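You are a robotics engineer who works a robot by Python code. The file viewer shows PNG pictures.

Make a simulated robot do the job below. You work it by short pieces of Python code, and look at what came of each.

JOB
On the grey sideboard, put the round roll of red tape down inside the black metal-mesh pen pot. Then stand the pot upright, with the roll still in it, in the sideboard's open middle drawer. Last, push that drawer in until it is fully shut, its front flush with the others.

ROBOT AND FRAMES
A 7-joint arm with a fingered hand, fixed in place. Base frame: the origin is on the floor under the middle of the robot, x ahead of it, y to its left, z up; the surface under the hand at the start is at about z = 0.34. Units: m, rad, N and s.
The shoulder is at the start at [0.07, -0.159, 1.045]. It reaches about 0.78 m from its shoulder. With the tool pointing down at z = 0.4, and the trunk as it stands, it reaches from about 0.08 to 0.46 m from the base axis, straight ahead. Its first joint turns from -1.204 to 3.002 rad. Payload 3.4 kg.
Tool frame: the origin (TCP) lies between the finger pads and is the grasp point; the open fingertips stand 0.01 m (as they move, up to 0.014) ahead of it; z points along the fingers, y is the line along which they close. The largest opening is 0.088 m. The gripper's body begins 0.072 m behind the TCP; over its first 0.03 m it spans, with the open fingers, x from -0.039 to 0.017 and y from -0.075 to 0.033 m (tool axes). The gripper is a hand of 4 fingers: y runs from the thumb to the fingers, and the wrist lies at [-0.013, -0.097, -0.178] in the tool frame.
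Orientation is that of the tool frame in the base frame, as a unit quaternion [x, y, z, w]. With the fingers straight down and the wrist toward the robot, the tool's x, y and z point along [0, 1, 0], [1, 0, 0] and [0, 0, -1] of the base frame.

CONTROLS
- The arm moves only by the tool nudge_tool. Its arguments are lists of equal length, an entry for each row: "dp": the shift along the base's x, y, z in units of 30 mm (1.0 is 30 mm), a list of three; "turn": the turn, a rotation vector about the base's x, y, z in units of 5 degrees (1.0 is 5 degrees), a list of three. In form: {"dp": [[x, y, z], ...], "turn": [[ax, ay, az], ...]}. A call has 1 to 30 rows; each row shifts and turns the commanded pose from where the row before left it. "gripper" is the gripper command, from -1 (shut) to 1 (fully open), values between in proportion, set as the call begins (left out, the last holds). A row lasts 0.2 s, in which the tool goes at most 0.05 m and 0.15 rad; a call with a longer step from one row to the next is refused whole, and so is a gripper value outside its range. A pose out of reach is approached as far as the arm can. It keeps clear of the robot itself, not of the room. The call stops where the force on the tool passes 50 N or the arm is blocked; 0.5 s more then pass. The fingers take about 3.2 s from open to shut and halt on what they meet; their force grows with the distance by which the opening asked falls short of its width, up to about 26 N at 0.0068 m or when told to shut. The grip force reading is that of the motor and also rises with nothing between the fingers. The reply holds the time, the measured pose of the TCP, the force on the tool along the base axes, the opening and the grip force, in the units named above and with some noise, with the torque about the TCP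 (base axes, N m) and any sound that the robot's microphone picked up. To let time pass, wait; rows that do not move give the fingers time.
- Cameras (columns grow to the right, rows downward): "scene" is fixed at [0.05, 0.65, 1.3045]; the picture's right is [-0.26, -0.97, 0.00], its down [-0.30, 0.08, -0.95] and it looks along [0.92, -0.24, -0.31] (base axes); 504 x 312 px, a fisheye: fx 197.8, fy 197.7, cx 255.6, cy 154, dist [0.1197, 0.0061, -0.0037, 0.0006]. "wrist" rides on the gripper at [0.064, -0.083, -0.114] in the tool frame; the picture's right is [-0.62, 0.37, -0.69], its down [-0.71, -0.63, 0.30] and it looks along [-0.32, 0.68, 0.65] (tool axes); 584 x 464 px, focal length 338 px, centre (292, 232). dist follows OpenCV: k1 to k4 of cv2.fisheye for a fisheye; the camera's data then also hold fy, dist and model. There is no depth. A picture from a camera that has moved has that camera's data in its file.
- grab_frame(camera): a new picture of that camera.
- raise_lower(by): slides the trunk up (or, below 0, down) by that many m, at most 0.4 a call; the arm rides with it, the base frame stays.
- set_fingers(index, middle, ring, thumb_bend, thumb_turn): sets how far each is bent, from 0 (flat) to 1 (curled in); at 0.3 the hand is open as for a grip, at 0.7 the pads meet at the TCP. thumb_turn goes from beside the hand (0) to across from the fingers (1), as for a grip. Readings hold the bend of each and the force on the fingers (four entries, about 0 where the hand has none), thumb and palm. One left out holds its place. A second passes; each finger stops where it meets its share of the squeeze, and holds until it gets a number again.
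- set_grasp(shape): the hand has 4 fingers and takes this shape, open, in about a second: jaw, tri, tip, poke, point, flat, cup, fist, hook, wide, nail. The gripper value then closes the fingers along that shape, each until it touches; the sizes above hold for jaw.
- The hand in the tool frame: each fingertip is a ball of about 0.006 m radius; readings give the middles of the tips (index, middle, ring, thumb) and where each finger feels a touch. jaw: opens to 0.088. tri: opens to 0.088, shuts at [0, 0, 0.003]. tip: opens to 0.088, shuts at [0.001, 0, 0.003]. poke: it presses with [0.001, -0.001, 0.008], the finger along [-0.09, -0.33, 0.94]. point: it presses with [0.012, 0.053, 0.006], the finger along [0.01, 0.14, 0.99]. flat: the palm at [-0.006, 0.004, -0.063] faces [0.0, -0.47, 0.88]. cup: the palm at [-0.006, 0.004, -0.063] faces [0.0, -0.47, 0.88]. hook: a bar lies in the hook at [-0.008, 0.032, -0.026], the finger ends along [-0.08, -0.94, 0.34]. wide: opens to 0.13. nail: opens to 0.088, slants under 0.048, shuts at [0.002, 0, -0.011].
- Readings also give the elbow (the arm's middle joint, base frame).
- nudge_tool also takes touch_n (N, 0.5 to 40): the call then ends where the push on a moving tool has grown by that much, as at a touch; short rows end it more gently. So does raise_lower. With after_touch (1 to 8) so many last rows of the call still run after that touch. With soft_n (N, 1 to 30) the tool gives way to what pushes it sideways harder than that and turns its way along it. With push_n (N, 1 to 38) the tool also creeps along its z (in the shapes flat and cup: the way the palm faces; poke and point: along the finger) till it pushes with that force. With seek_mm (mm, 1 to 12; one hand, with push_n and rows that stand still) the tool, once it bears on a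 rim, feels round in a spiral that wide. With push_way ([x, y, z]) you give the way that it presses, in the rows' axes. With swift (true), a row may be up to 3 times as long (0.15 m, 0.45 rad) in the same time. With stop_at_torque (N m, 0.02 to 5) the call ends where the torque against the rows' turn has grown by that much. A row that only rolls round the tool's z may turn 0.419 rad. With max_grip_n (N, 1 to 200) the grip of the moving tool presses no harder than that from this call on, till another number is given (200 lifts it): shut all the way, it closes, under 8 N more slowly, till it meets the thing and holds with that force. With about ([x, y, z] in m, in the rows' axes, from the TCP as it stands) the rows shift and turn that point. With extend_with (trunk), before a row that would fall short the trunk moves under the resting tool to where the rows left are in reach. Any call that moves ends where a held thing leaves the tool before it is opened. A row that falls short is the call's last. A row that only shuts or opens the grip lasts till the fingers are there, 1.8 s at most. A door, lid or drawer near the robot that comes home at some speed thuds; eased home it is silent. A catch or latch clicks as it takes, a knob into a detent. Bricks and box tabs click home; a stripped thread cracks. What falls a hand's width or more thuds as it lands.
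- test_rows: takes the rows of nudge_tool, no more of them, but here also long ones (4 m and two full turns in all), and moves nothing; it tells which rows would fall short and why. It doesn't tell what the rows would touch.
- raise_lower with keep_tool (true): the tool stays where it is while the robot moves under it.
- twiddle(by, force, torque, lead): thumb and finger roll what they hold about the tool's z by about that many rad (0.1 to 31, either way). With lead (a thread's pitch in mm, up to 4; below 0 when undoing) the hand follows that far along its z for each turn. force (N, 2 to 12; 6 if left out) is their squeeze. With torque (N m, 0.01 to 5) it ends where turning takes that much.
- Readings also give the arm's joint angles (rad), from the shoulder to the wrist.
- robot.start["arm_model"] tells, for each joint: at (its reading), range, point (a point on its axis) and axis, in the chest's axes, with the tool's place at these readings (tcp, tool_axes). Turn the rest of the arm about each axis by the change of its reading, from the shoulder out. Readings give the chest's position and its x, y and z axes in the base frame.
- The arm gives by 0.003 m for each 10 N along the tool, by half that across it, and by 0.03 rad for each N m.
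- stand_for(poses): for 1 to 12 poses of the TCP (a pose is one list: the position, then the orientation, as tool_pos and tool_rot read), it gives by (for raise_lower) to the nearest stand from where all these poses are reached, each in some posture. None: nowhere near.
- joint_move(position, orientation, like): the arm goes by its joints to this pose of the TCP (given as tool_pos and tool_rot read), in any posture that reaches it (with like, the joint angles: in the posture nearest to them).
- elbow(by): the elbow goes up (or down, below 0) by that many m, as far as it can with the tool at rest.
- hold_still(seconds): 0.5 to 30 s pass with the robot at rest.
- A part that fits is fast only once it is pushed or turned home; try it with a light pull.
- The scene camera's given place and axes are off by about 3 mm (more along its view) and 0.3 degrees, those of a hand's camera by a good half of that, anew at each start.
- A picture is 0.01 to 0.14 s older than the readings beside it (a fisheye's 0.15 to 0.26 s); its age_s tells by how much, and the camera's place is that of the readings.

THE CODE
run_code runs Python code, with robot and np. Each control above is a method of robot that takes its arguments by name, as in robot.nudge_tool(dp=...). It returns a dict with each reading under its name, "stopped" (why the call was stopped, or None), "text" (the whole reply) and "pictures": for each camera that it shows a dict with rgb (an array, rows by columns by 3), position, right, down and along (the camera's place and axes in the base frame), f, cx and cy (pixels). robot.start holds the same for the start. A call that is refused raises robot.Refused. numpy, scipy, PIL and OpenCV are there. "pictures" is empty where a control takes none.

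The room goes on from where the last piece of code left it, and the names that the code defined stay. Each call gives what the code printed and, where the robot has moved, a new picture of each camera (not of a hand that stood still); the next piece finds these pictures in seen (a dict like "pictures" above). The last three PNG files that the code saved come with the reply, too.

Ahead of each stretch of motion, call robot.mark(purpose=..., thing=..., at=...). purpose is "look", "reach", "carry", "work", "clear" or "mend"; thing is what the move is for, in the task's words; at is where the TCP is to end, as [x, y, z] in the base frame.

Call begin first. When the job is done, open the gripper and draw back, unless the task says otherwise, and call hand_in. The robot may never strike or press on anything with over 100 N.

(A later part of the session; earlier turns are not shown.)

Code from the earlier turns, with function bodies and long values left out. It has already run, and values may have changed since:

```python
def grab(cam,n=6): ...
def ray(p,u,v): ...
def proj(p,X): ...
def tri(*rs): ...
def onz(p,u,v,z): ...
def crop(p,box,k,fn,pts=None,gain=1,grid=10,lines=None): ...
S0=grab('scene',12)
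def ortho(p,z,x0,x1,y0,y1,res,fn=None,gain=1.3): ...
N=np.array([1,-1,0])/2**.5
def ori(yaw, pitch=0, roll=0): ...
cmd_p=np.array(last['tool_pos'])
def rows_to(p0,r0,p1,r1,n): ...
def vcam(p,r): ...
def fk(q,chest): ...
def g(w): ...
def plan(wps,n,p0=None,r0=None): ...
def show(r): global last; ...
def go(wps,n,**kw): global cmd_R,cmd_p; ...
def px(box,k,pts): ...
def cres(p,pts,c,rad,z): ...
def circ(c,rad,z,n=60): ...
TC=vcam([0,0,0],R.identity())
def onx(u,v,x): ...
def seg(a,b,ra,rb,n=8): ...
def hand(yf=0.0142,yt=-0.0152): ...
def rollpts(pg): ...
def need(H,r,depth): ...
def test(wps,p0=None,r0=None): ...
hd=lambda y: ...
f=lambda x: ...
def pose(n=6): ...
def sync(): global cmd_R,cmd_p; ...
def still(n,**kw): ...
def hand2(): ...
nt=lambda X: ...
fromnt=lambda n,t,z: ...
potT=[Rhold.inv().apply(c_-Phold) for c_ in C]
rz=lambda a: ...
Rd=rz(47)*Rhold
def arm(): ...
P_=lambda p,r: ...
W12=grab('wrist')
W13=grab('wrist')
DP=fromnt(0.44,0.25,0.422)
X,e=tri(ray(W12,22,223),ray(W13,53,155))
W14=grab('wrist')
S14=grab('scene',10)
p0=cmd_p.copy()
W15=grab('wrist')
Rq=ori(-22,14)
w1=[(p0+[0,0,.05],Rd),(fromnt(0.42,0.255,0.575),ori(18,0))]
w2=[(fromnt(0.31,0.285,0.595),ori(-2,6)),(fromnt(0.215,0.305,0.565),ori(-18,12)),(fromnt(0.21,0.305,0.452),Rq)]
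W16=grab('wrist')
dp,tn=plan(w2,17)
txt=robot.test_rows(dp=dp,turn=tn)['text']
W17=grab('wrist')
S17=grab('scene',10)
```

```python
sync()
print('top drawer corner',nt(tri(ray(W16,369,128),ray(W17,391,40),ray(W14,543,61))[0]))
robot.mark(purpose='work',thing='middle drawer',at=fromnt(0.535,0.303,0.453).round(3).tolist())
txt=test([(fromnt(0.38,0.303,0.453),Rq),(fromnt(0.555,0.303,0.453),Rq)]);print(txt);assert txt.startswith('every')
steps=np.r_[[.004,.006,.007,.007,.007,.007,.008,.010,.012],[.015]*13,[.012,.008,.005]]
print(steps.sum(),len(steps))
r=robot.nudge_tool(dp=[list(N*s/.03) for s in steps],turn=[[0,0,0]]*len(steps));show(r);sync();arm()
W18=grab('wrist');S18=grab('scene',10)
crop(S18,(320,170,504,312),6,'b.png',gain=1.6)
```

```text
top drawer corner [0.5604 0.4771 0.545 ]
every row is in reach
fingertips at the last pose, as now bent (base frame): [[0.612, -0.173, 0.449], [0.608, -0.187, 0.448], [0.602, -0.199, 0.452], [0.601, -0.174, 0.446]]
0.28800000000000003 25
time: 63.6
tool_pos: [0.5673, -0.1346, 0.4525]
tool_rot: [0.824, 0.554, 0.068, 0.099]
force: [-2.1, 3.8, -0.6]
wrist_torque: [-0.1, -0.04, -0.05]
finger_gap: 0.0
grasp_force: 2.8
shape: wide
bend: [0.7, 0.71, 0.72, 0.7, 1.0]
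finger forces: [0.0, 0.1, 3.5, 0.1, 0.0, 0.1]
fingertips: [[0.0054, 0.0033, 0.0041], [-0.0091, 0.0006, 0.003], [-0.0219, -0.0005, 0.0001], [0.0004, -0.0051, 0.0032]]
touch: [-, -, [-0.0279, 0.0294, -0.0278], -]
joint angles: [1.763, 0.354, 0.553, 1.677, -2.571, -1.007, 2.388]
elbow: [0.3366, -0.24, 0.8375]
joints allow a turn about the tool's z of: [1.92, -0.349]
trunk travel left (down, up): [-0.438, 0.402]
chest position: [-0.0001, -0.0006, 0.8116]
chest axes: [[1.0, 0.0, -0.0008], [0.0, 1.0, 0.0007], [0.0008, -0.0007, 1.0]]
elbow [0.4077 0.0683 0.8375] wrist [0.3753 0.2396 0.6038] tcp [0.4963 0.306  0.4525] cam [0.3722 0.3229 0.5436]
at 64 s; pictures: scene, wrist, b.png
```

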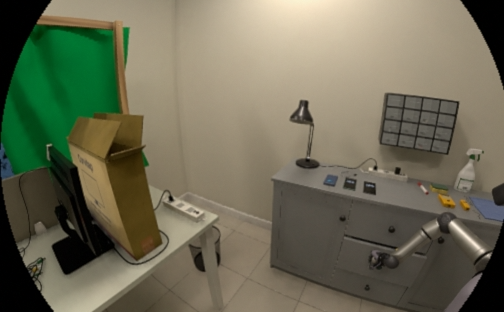

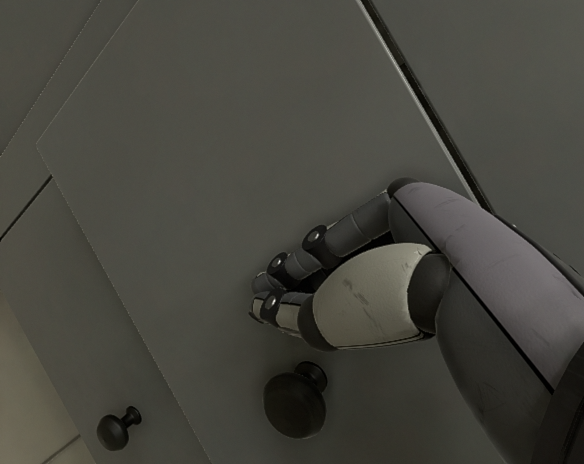

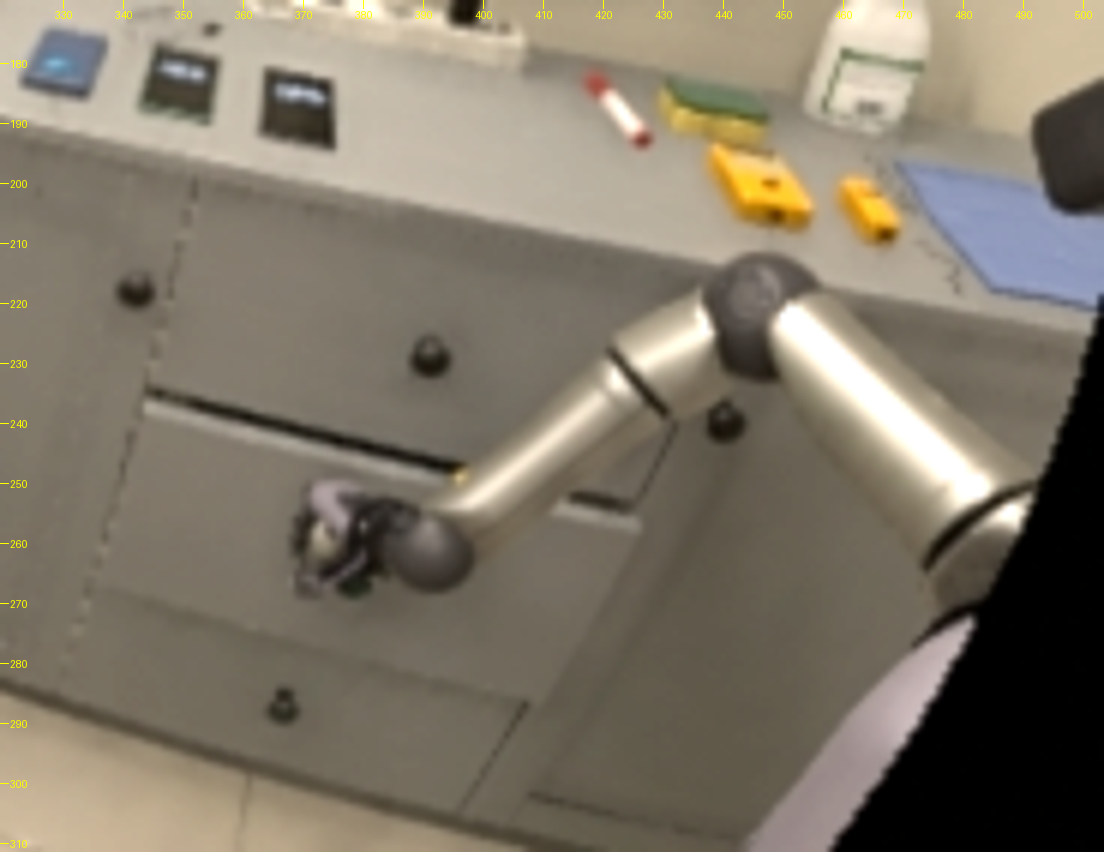

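```python
steps=np.r_[[.004]*6,[.002]*12]
r=robot.nudge_tool(dp=[list(N*s/.03) for s in steps],turn=[[0,0,0]]*len(steps),touch_n=11);show(r);sync();arm()
W19=grab('wrist');S19=grab('scene',10)
crop(W19,(0,0,584,464),2,'a.png',gain=2,grid=20)
crop(S19,(320,170,504,312),6,'b.png',gain=1.6)
```

```text
time: 67.4
tool_pos: [0.591, -0.1606, 0.4516]
tool_rot: [0.825, 0.552, 0.067, 0.102]
force: [-4.0, 3.4, 0.5]
wrist_torque: [-0.15, -0.16, -0.11]
finger_gap: 0.0
grasp_force: 2.6
shape: wide
bend: [0.7, 0.71, 0.72, 0.7, 1.0]
finger forces: [0.0, 0.1, 5.4, 0.0, 0.1, 0.0]
fingertips: [[0.0054, 0.0033, 0.0041], [-0.0091, 0.0006, 0.003], [-0.0227, -0.0009, -0.0012], [0.0003, -0.0048, 0.0018]]
touch: [-, -, [-0.0279, 0.0293, -0.0277], -]
joint angles: [1.752, 0.375, 0.534, 1.573, -2.566, -0.911, 2.34]
elbow: [0.3352, -0.2464, 0.8315]
joints allow a turn about the tool's z of: [1.92, -0.349]
trunk travel left (down, up): [-0.433, 0.407]
chest position: [-0.0004, -0.0005, 0.8116]
chest axes: [[1.0, -0.0002, -0.0003], [0.0002, 1.0, 0.0006], [0.0003, -0.0006, 1.0]]
heard: click
stopped in row 16: the force on the tool changed by as much as was asked; the commanded pose now lies on the row's line, as far along as the tool got
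elbow [0.4113 0.0628 0.8315] wrist [0.4093 0.2407 0.6028] tcp [0.5315 0.3043 0.4516] cam [0.407  0.3221 0.542 ]
at 67 s; pictures: scene, wrist, a.png, b.png
```

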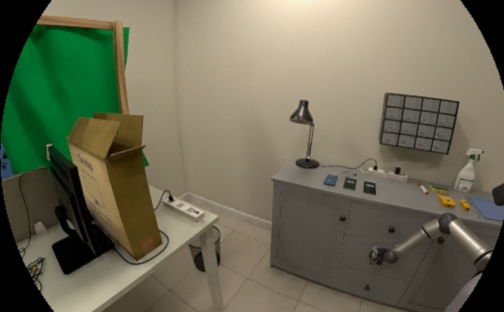

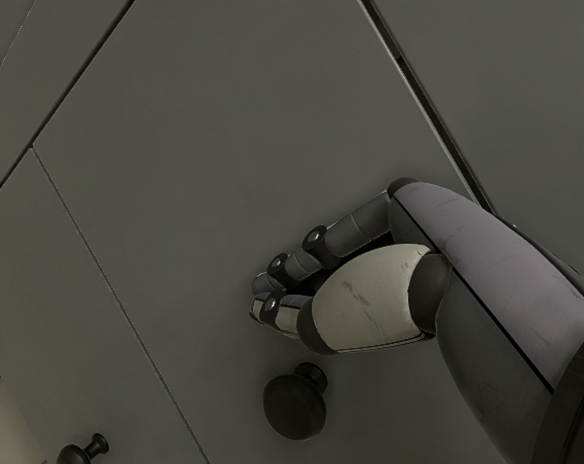

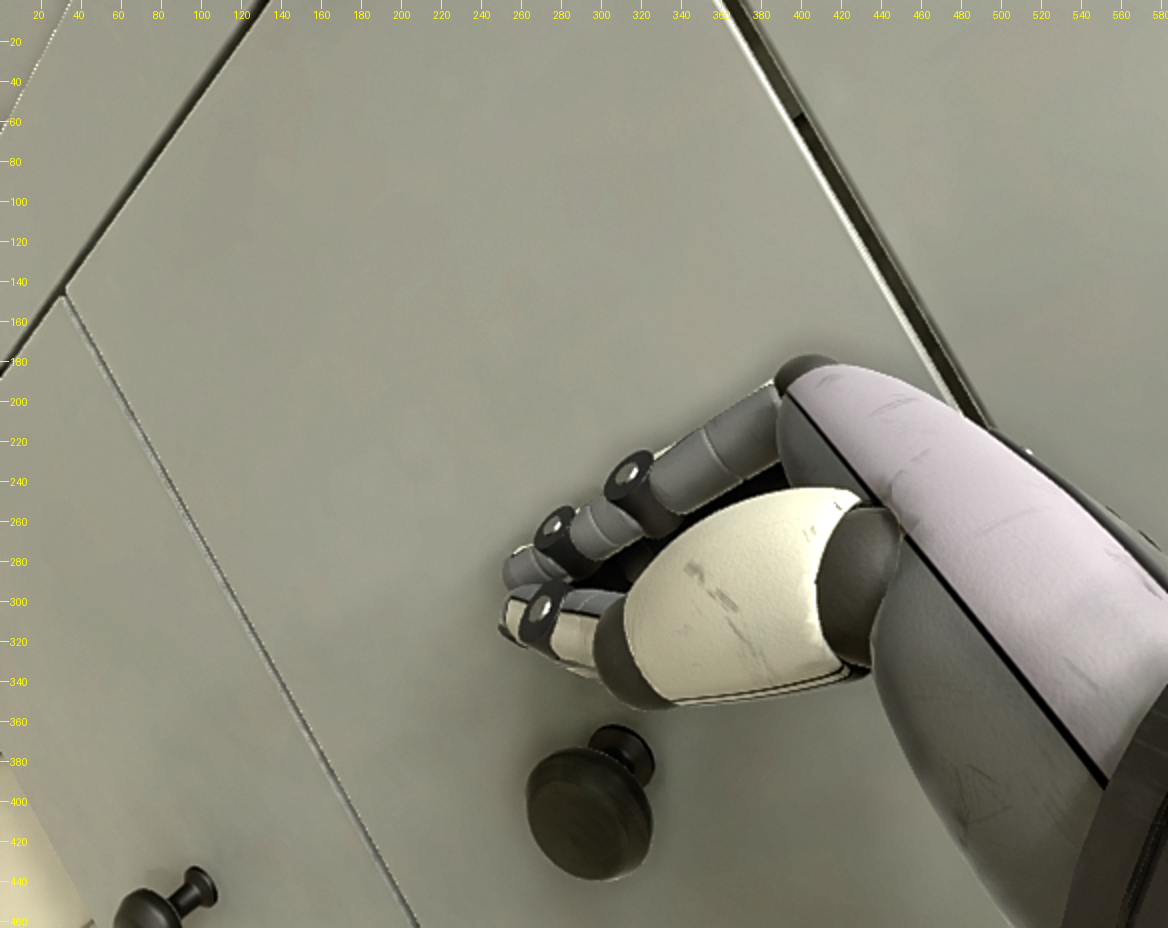

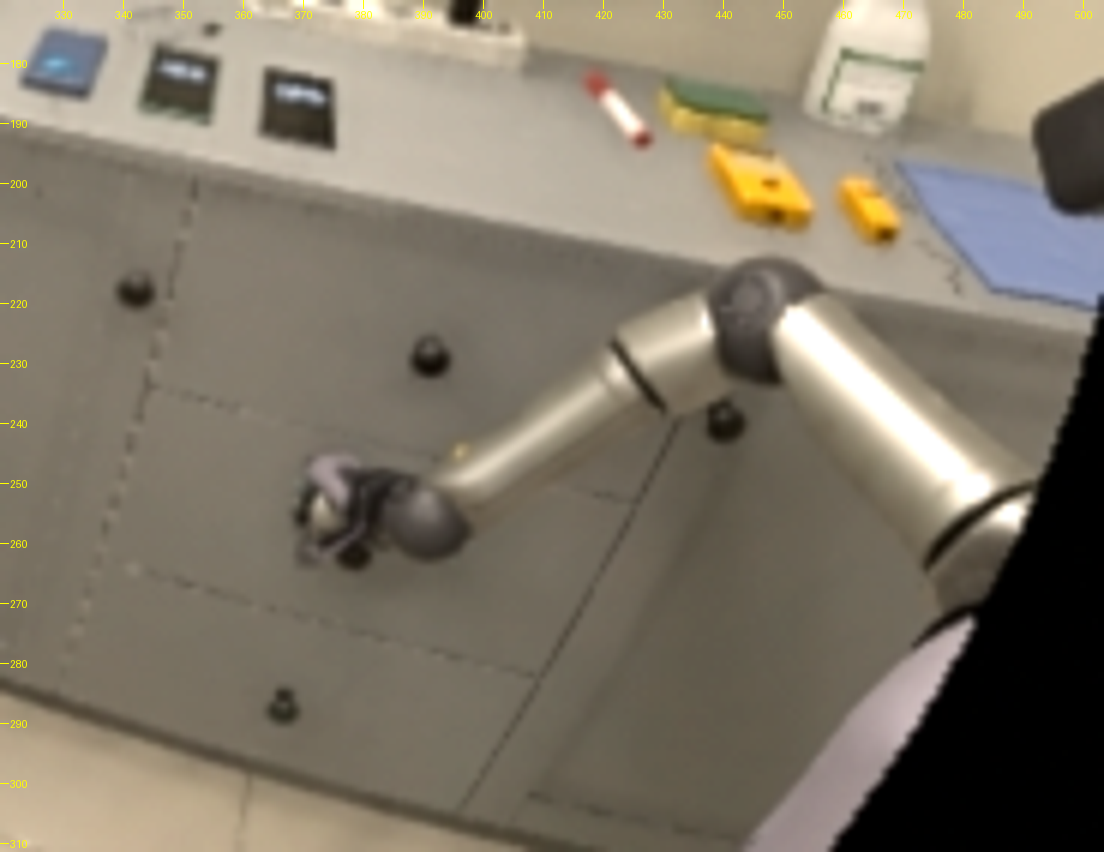

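```python
E_=fromnt(0.37,0.30,0.52)
robot.mark(purpose='clear',thing='middle drawer',at=E_.round(3).tolist())
r=go([(fromnt(0.48,0.304,0.46),Rq),(E_,Rq)],9,gripper=1);arm()
W20=grab('wrist');S20=grab('scene',10)
crop(W20,(0,0,584,464),2,'a.png',gain=2,grid=20)
crop(S20,(265,140,504,312),5,'b.png',gain=1.5)
crop(S0,(265,140,504,312),5,'c.png',gain=1.5)
```

```text
time: 69.7
tool_pos: [0.475, -0.0512, 0.5218]
tool_rot: [0.822, 0.558, 0.067, 0.098]
force: [-0.1, -0.5, 0.3]
wrist_torque: [-0.01, 0.01, 0.0]
finger_gap: 0.1297
grasp_force: 0.1
shape: wide
bend: [0.14, 0.15, 0.11, 0.0, 1.0]
finger forces: [0.0, 0.1, 0.0, 0.1, 0.0, 0.0]
fingertips: [[0.0059, 0.0703, -0.0136], [-0.0084, 0.0716, -0.0108], [-0.0228, 0.0717, -0.0156], [0.0, -0.0715, -0.013]]
joint angles: [1.932, 0.255, 0.709, 2.073, -2.377, -1.344, 2.478]
elbow: [0.3342, -0.2112, 0.8884]
joints allow a turn about the tool's z of: [1.222, -3.316]
trunk travel left (down, up): [-0.433, 0.407]
chest position: [-0.0001, -0.0006, 0.8116]
chest axes: [[1.0, 0.0, -0.0007], [0.0, 1.0, 0.0007], [0.0007, -0.0007, 1.0]]
err [ 0.0012 -0.0017  0.0018] [0.1798 0.3288 0.3453]
elbow [0.3857 0.087  0.8884] wrist [0.2518 0.2349 0.6735] tcp [0.3721 0.2997 0.5218] cam [0.248  0.3158 0.6131]
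at 70 s; pictures: scene, wrist, a.png, b.png, c.png
```

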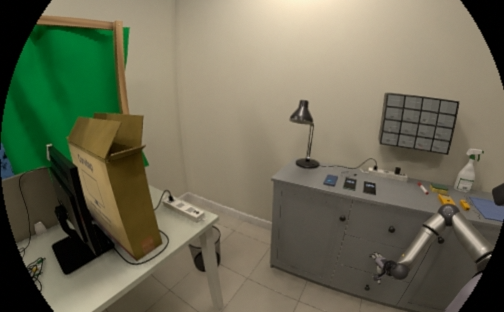

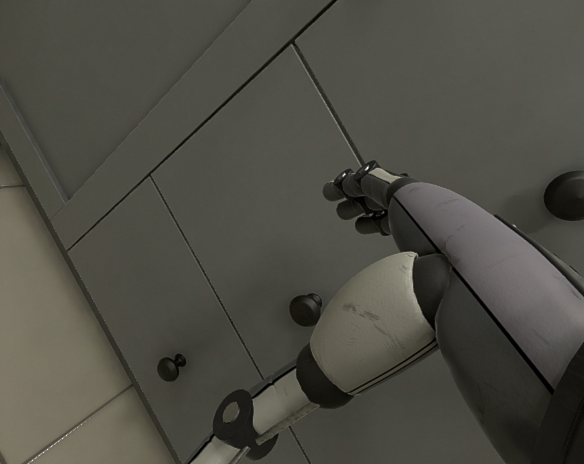

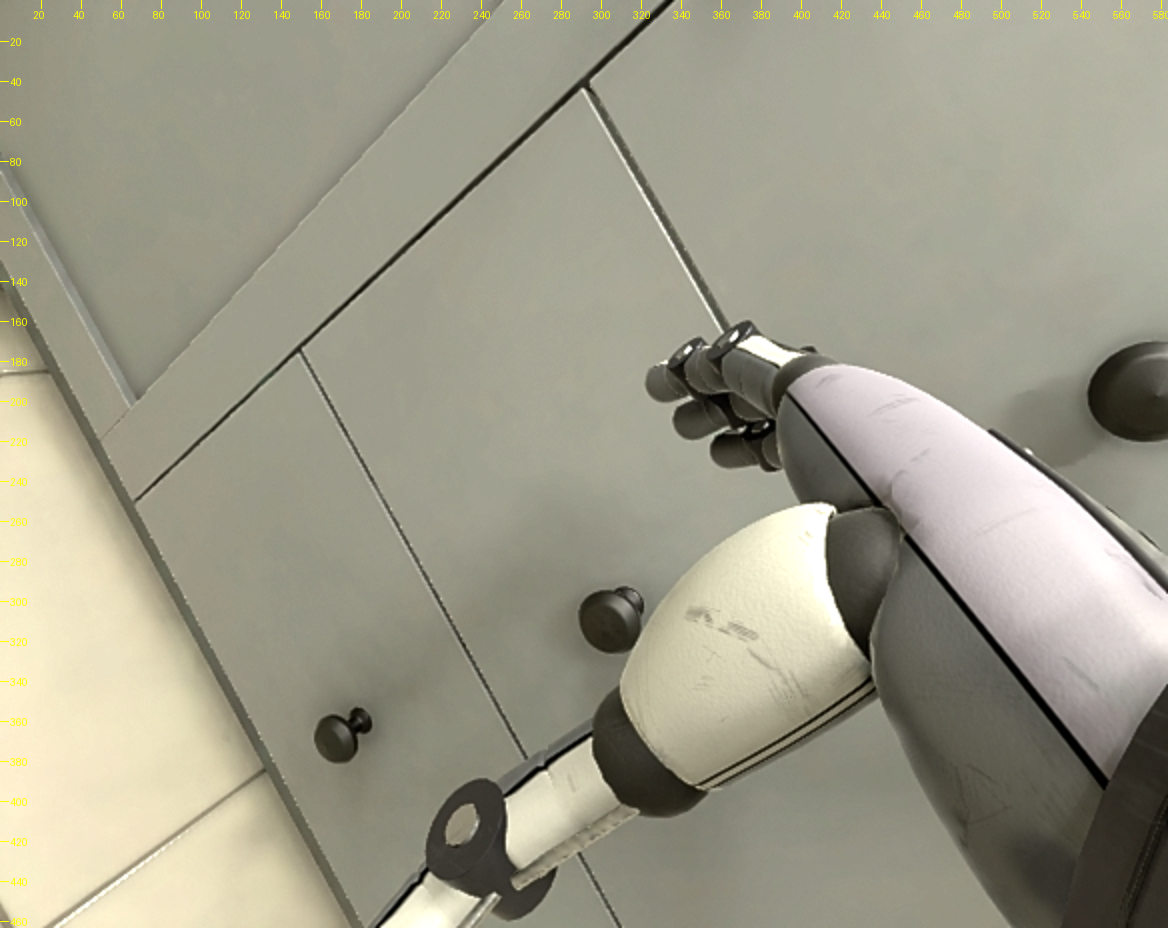

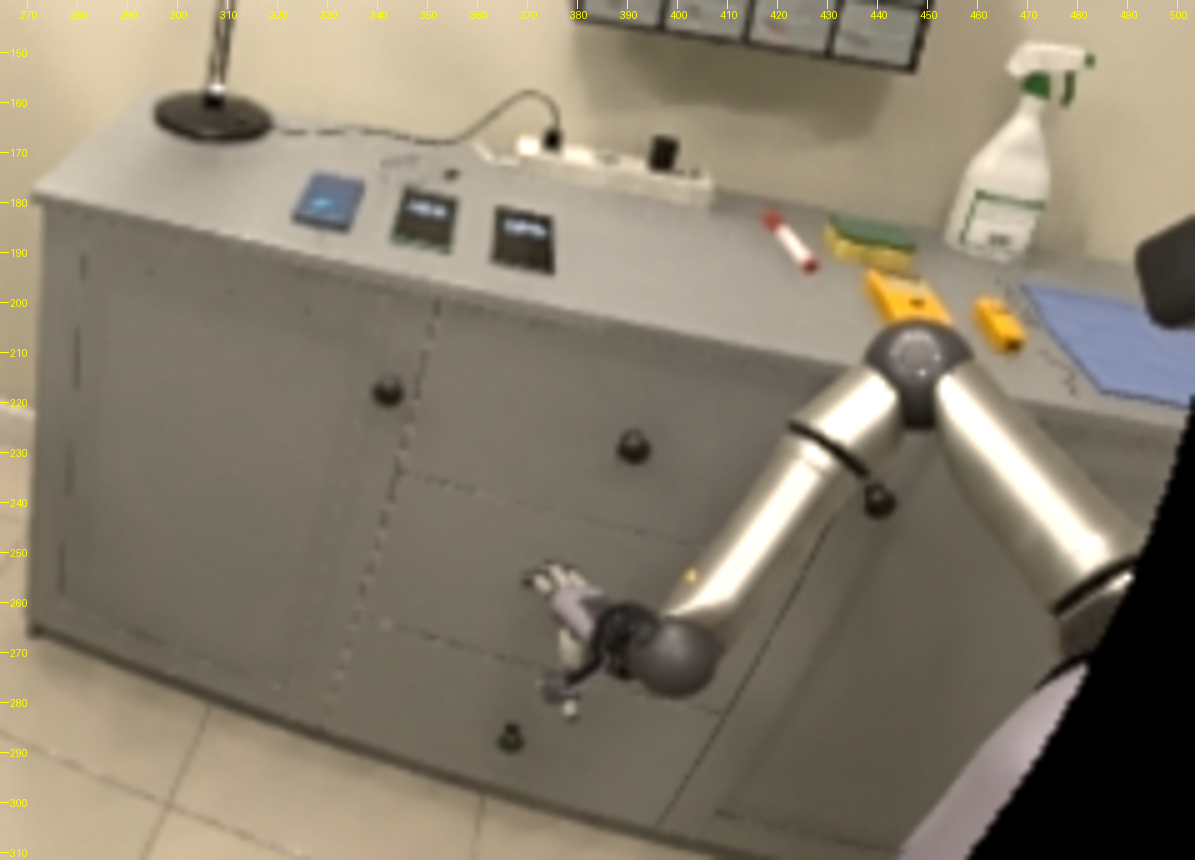

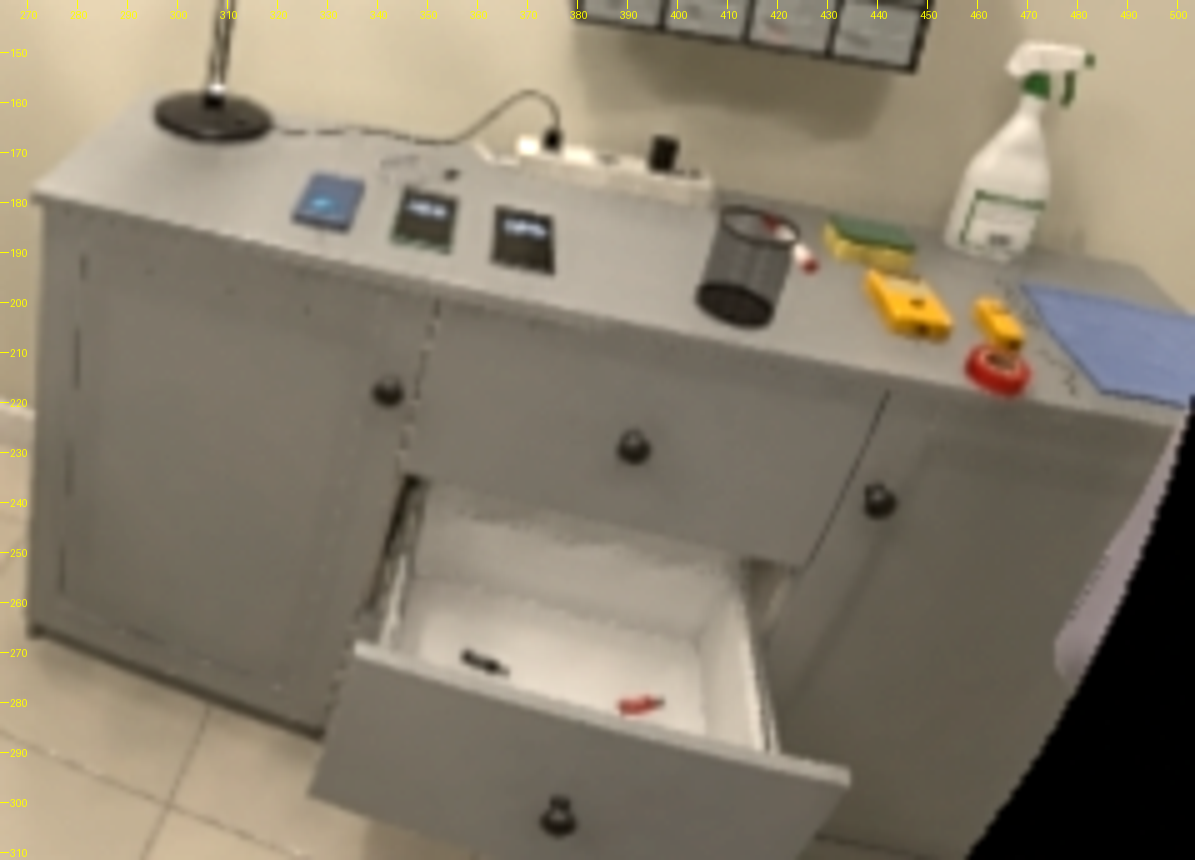

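Request:
hand_in()

```text
Handed in.
```

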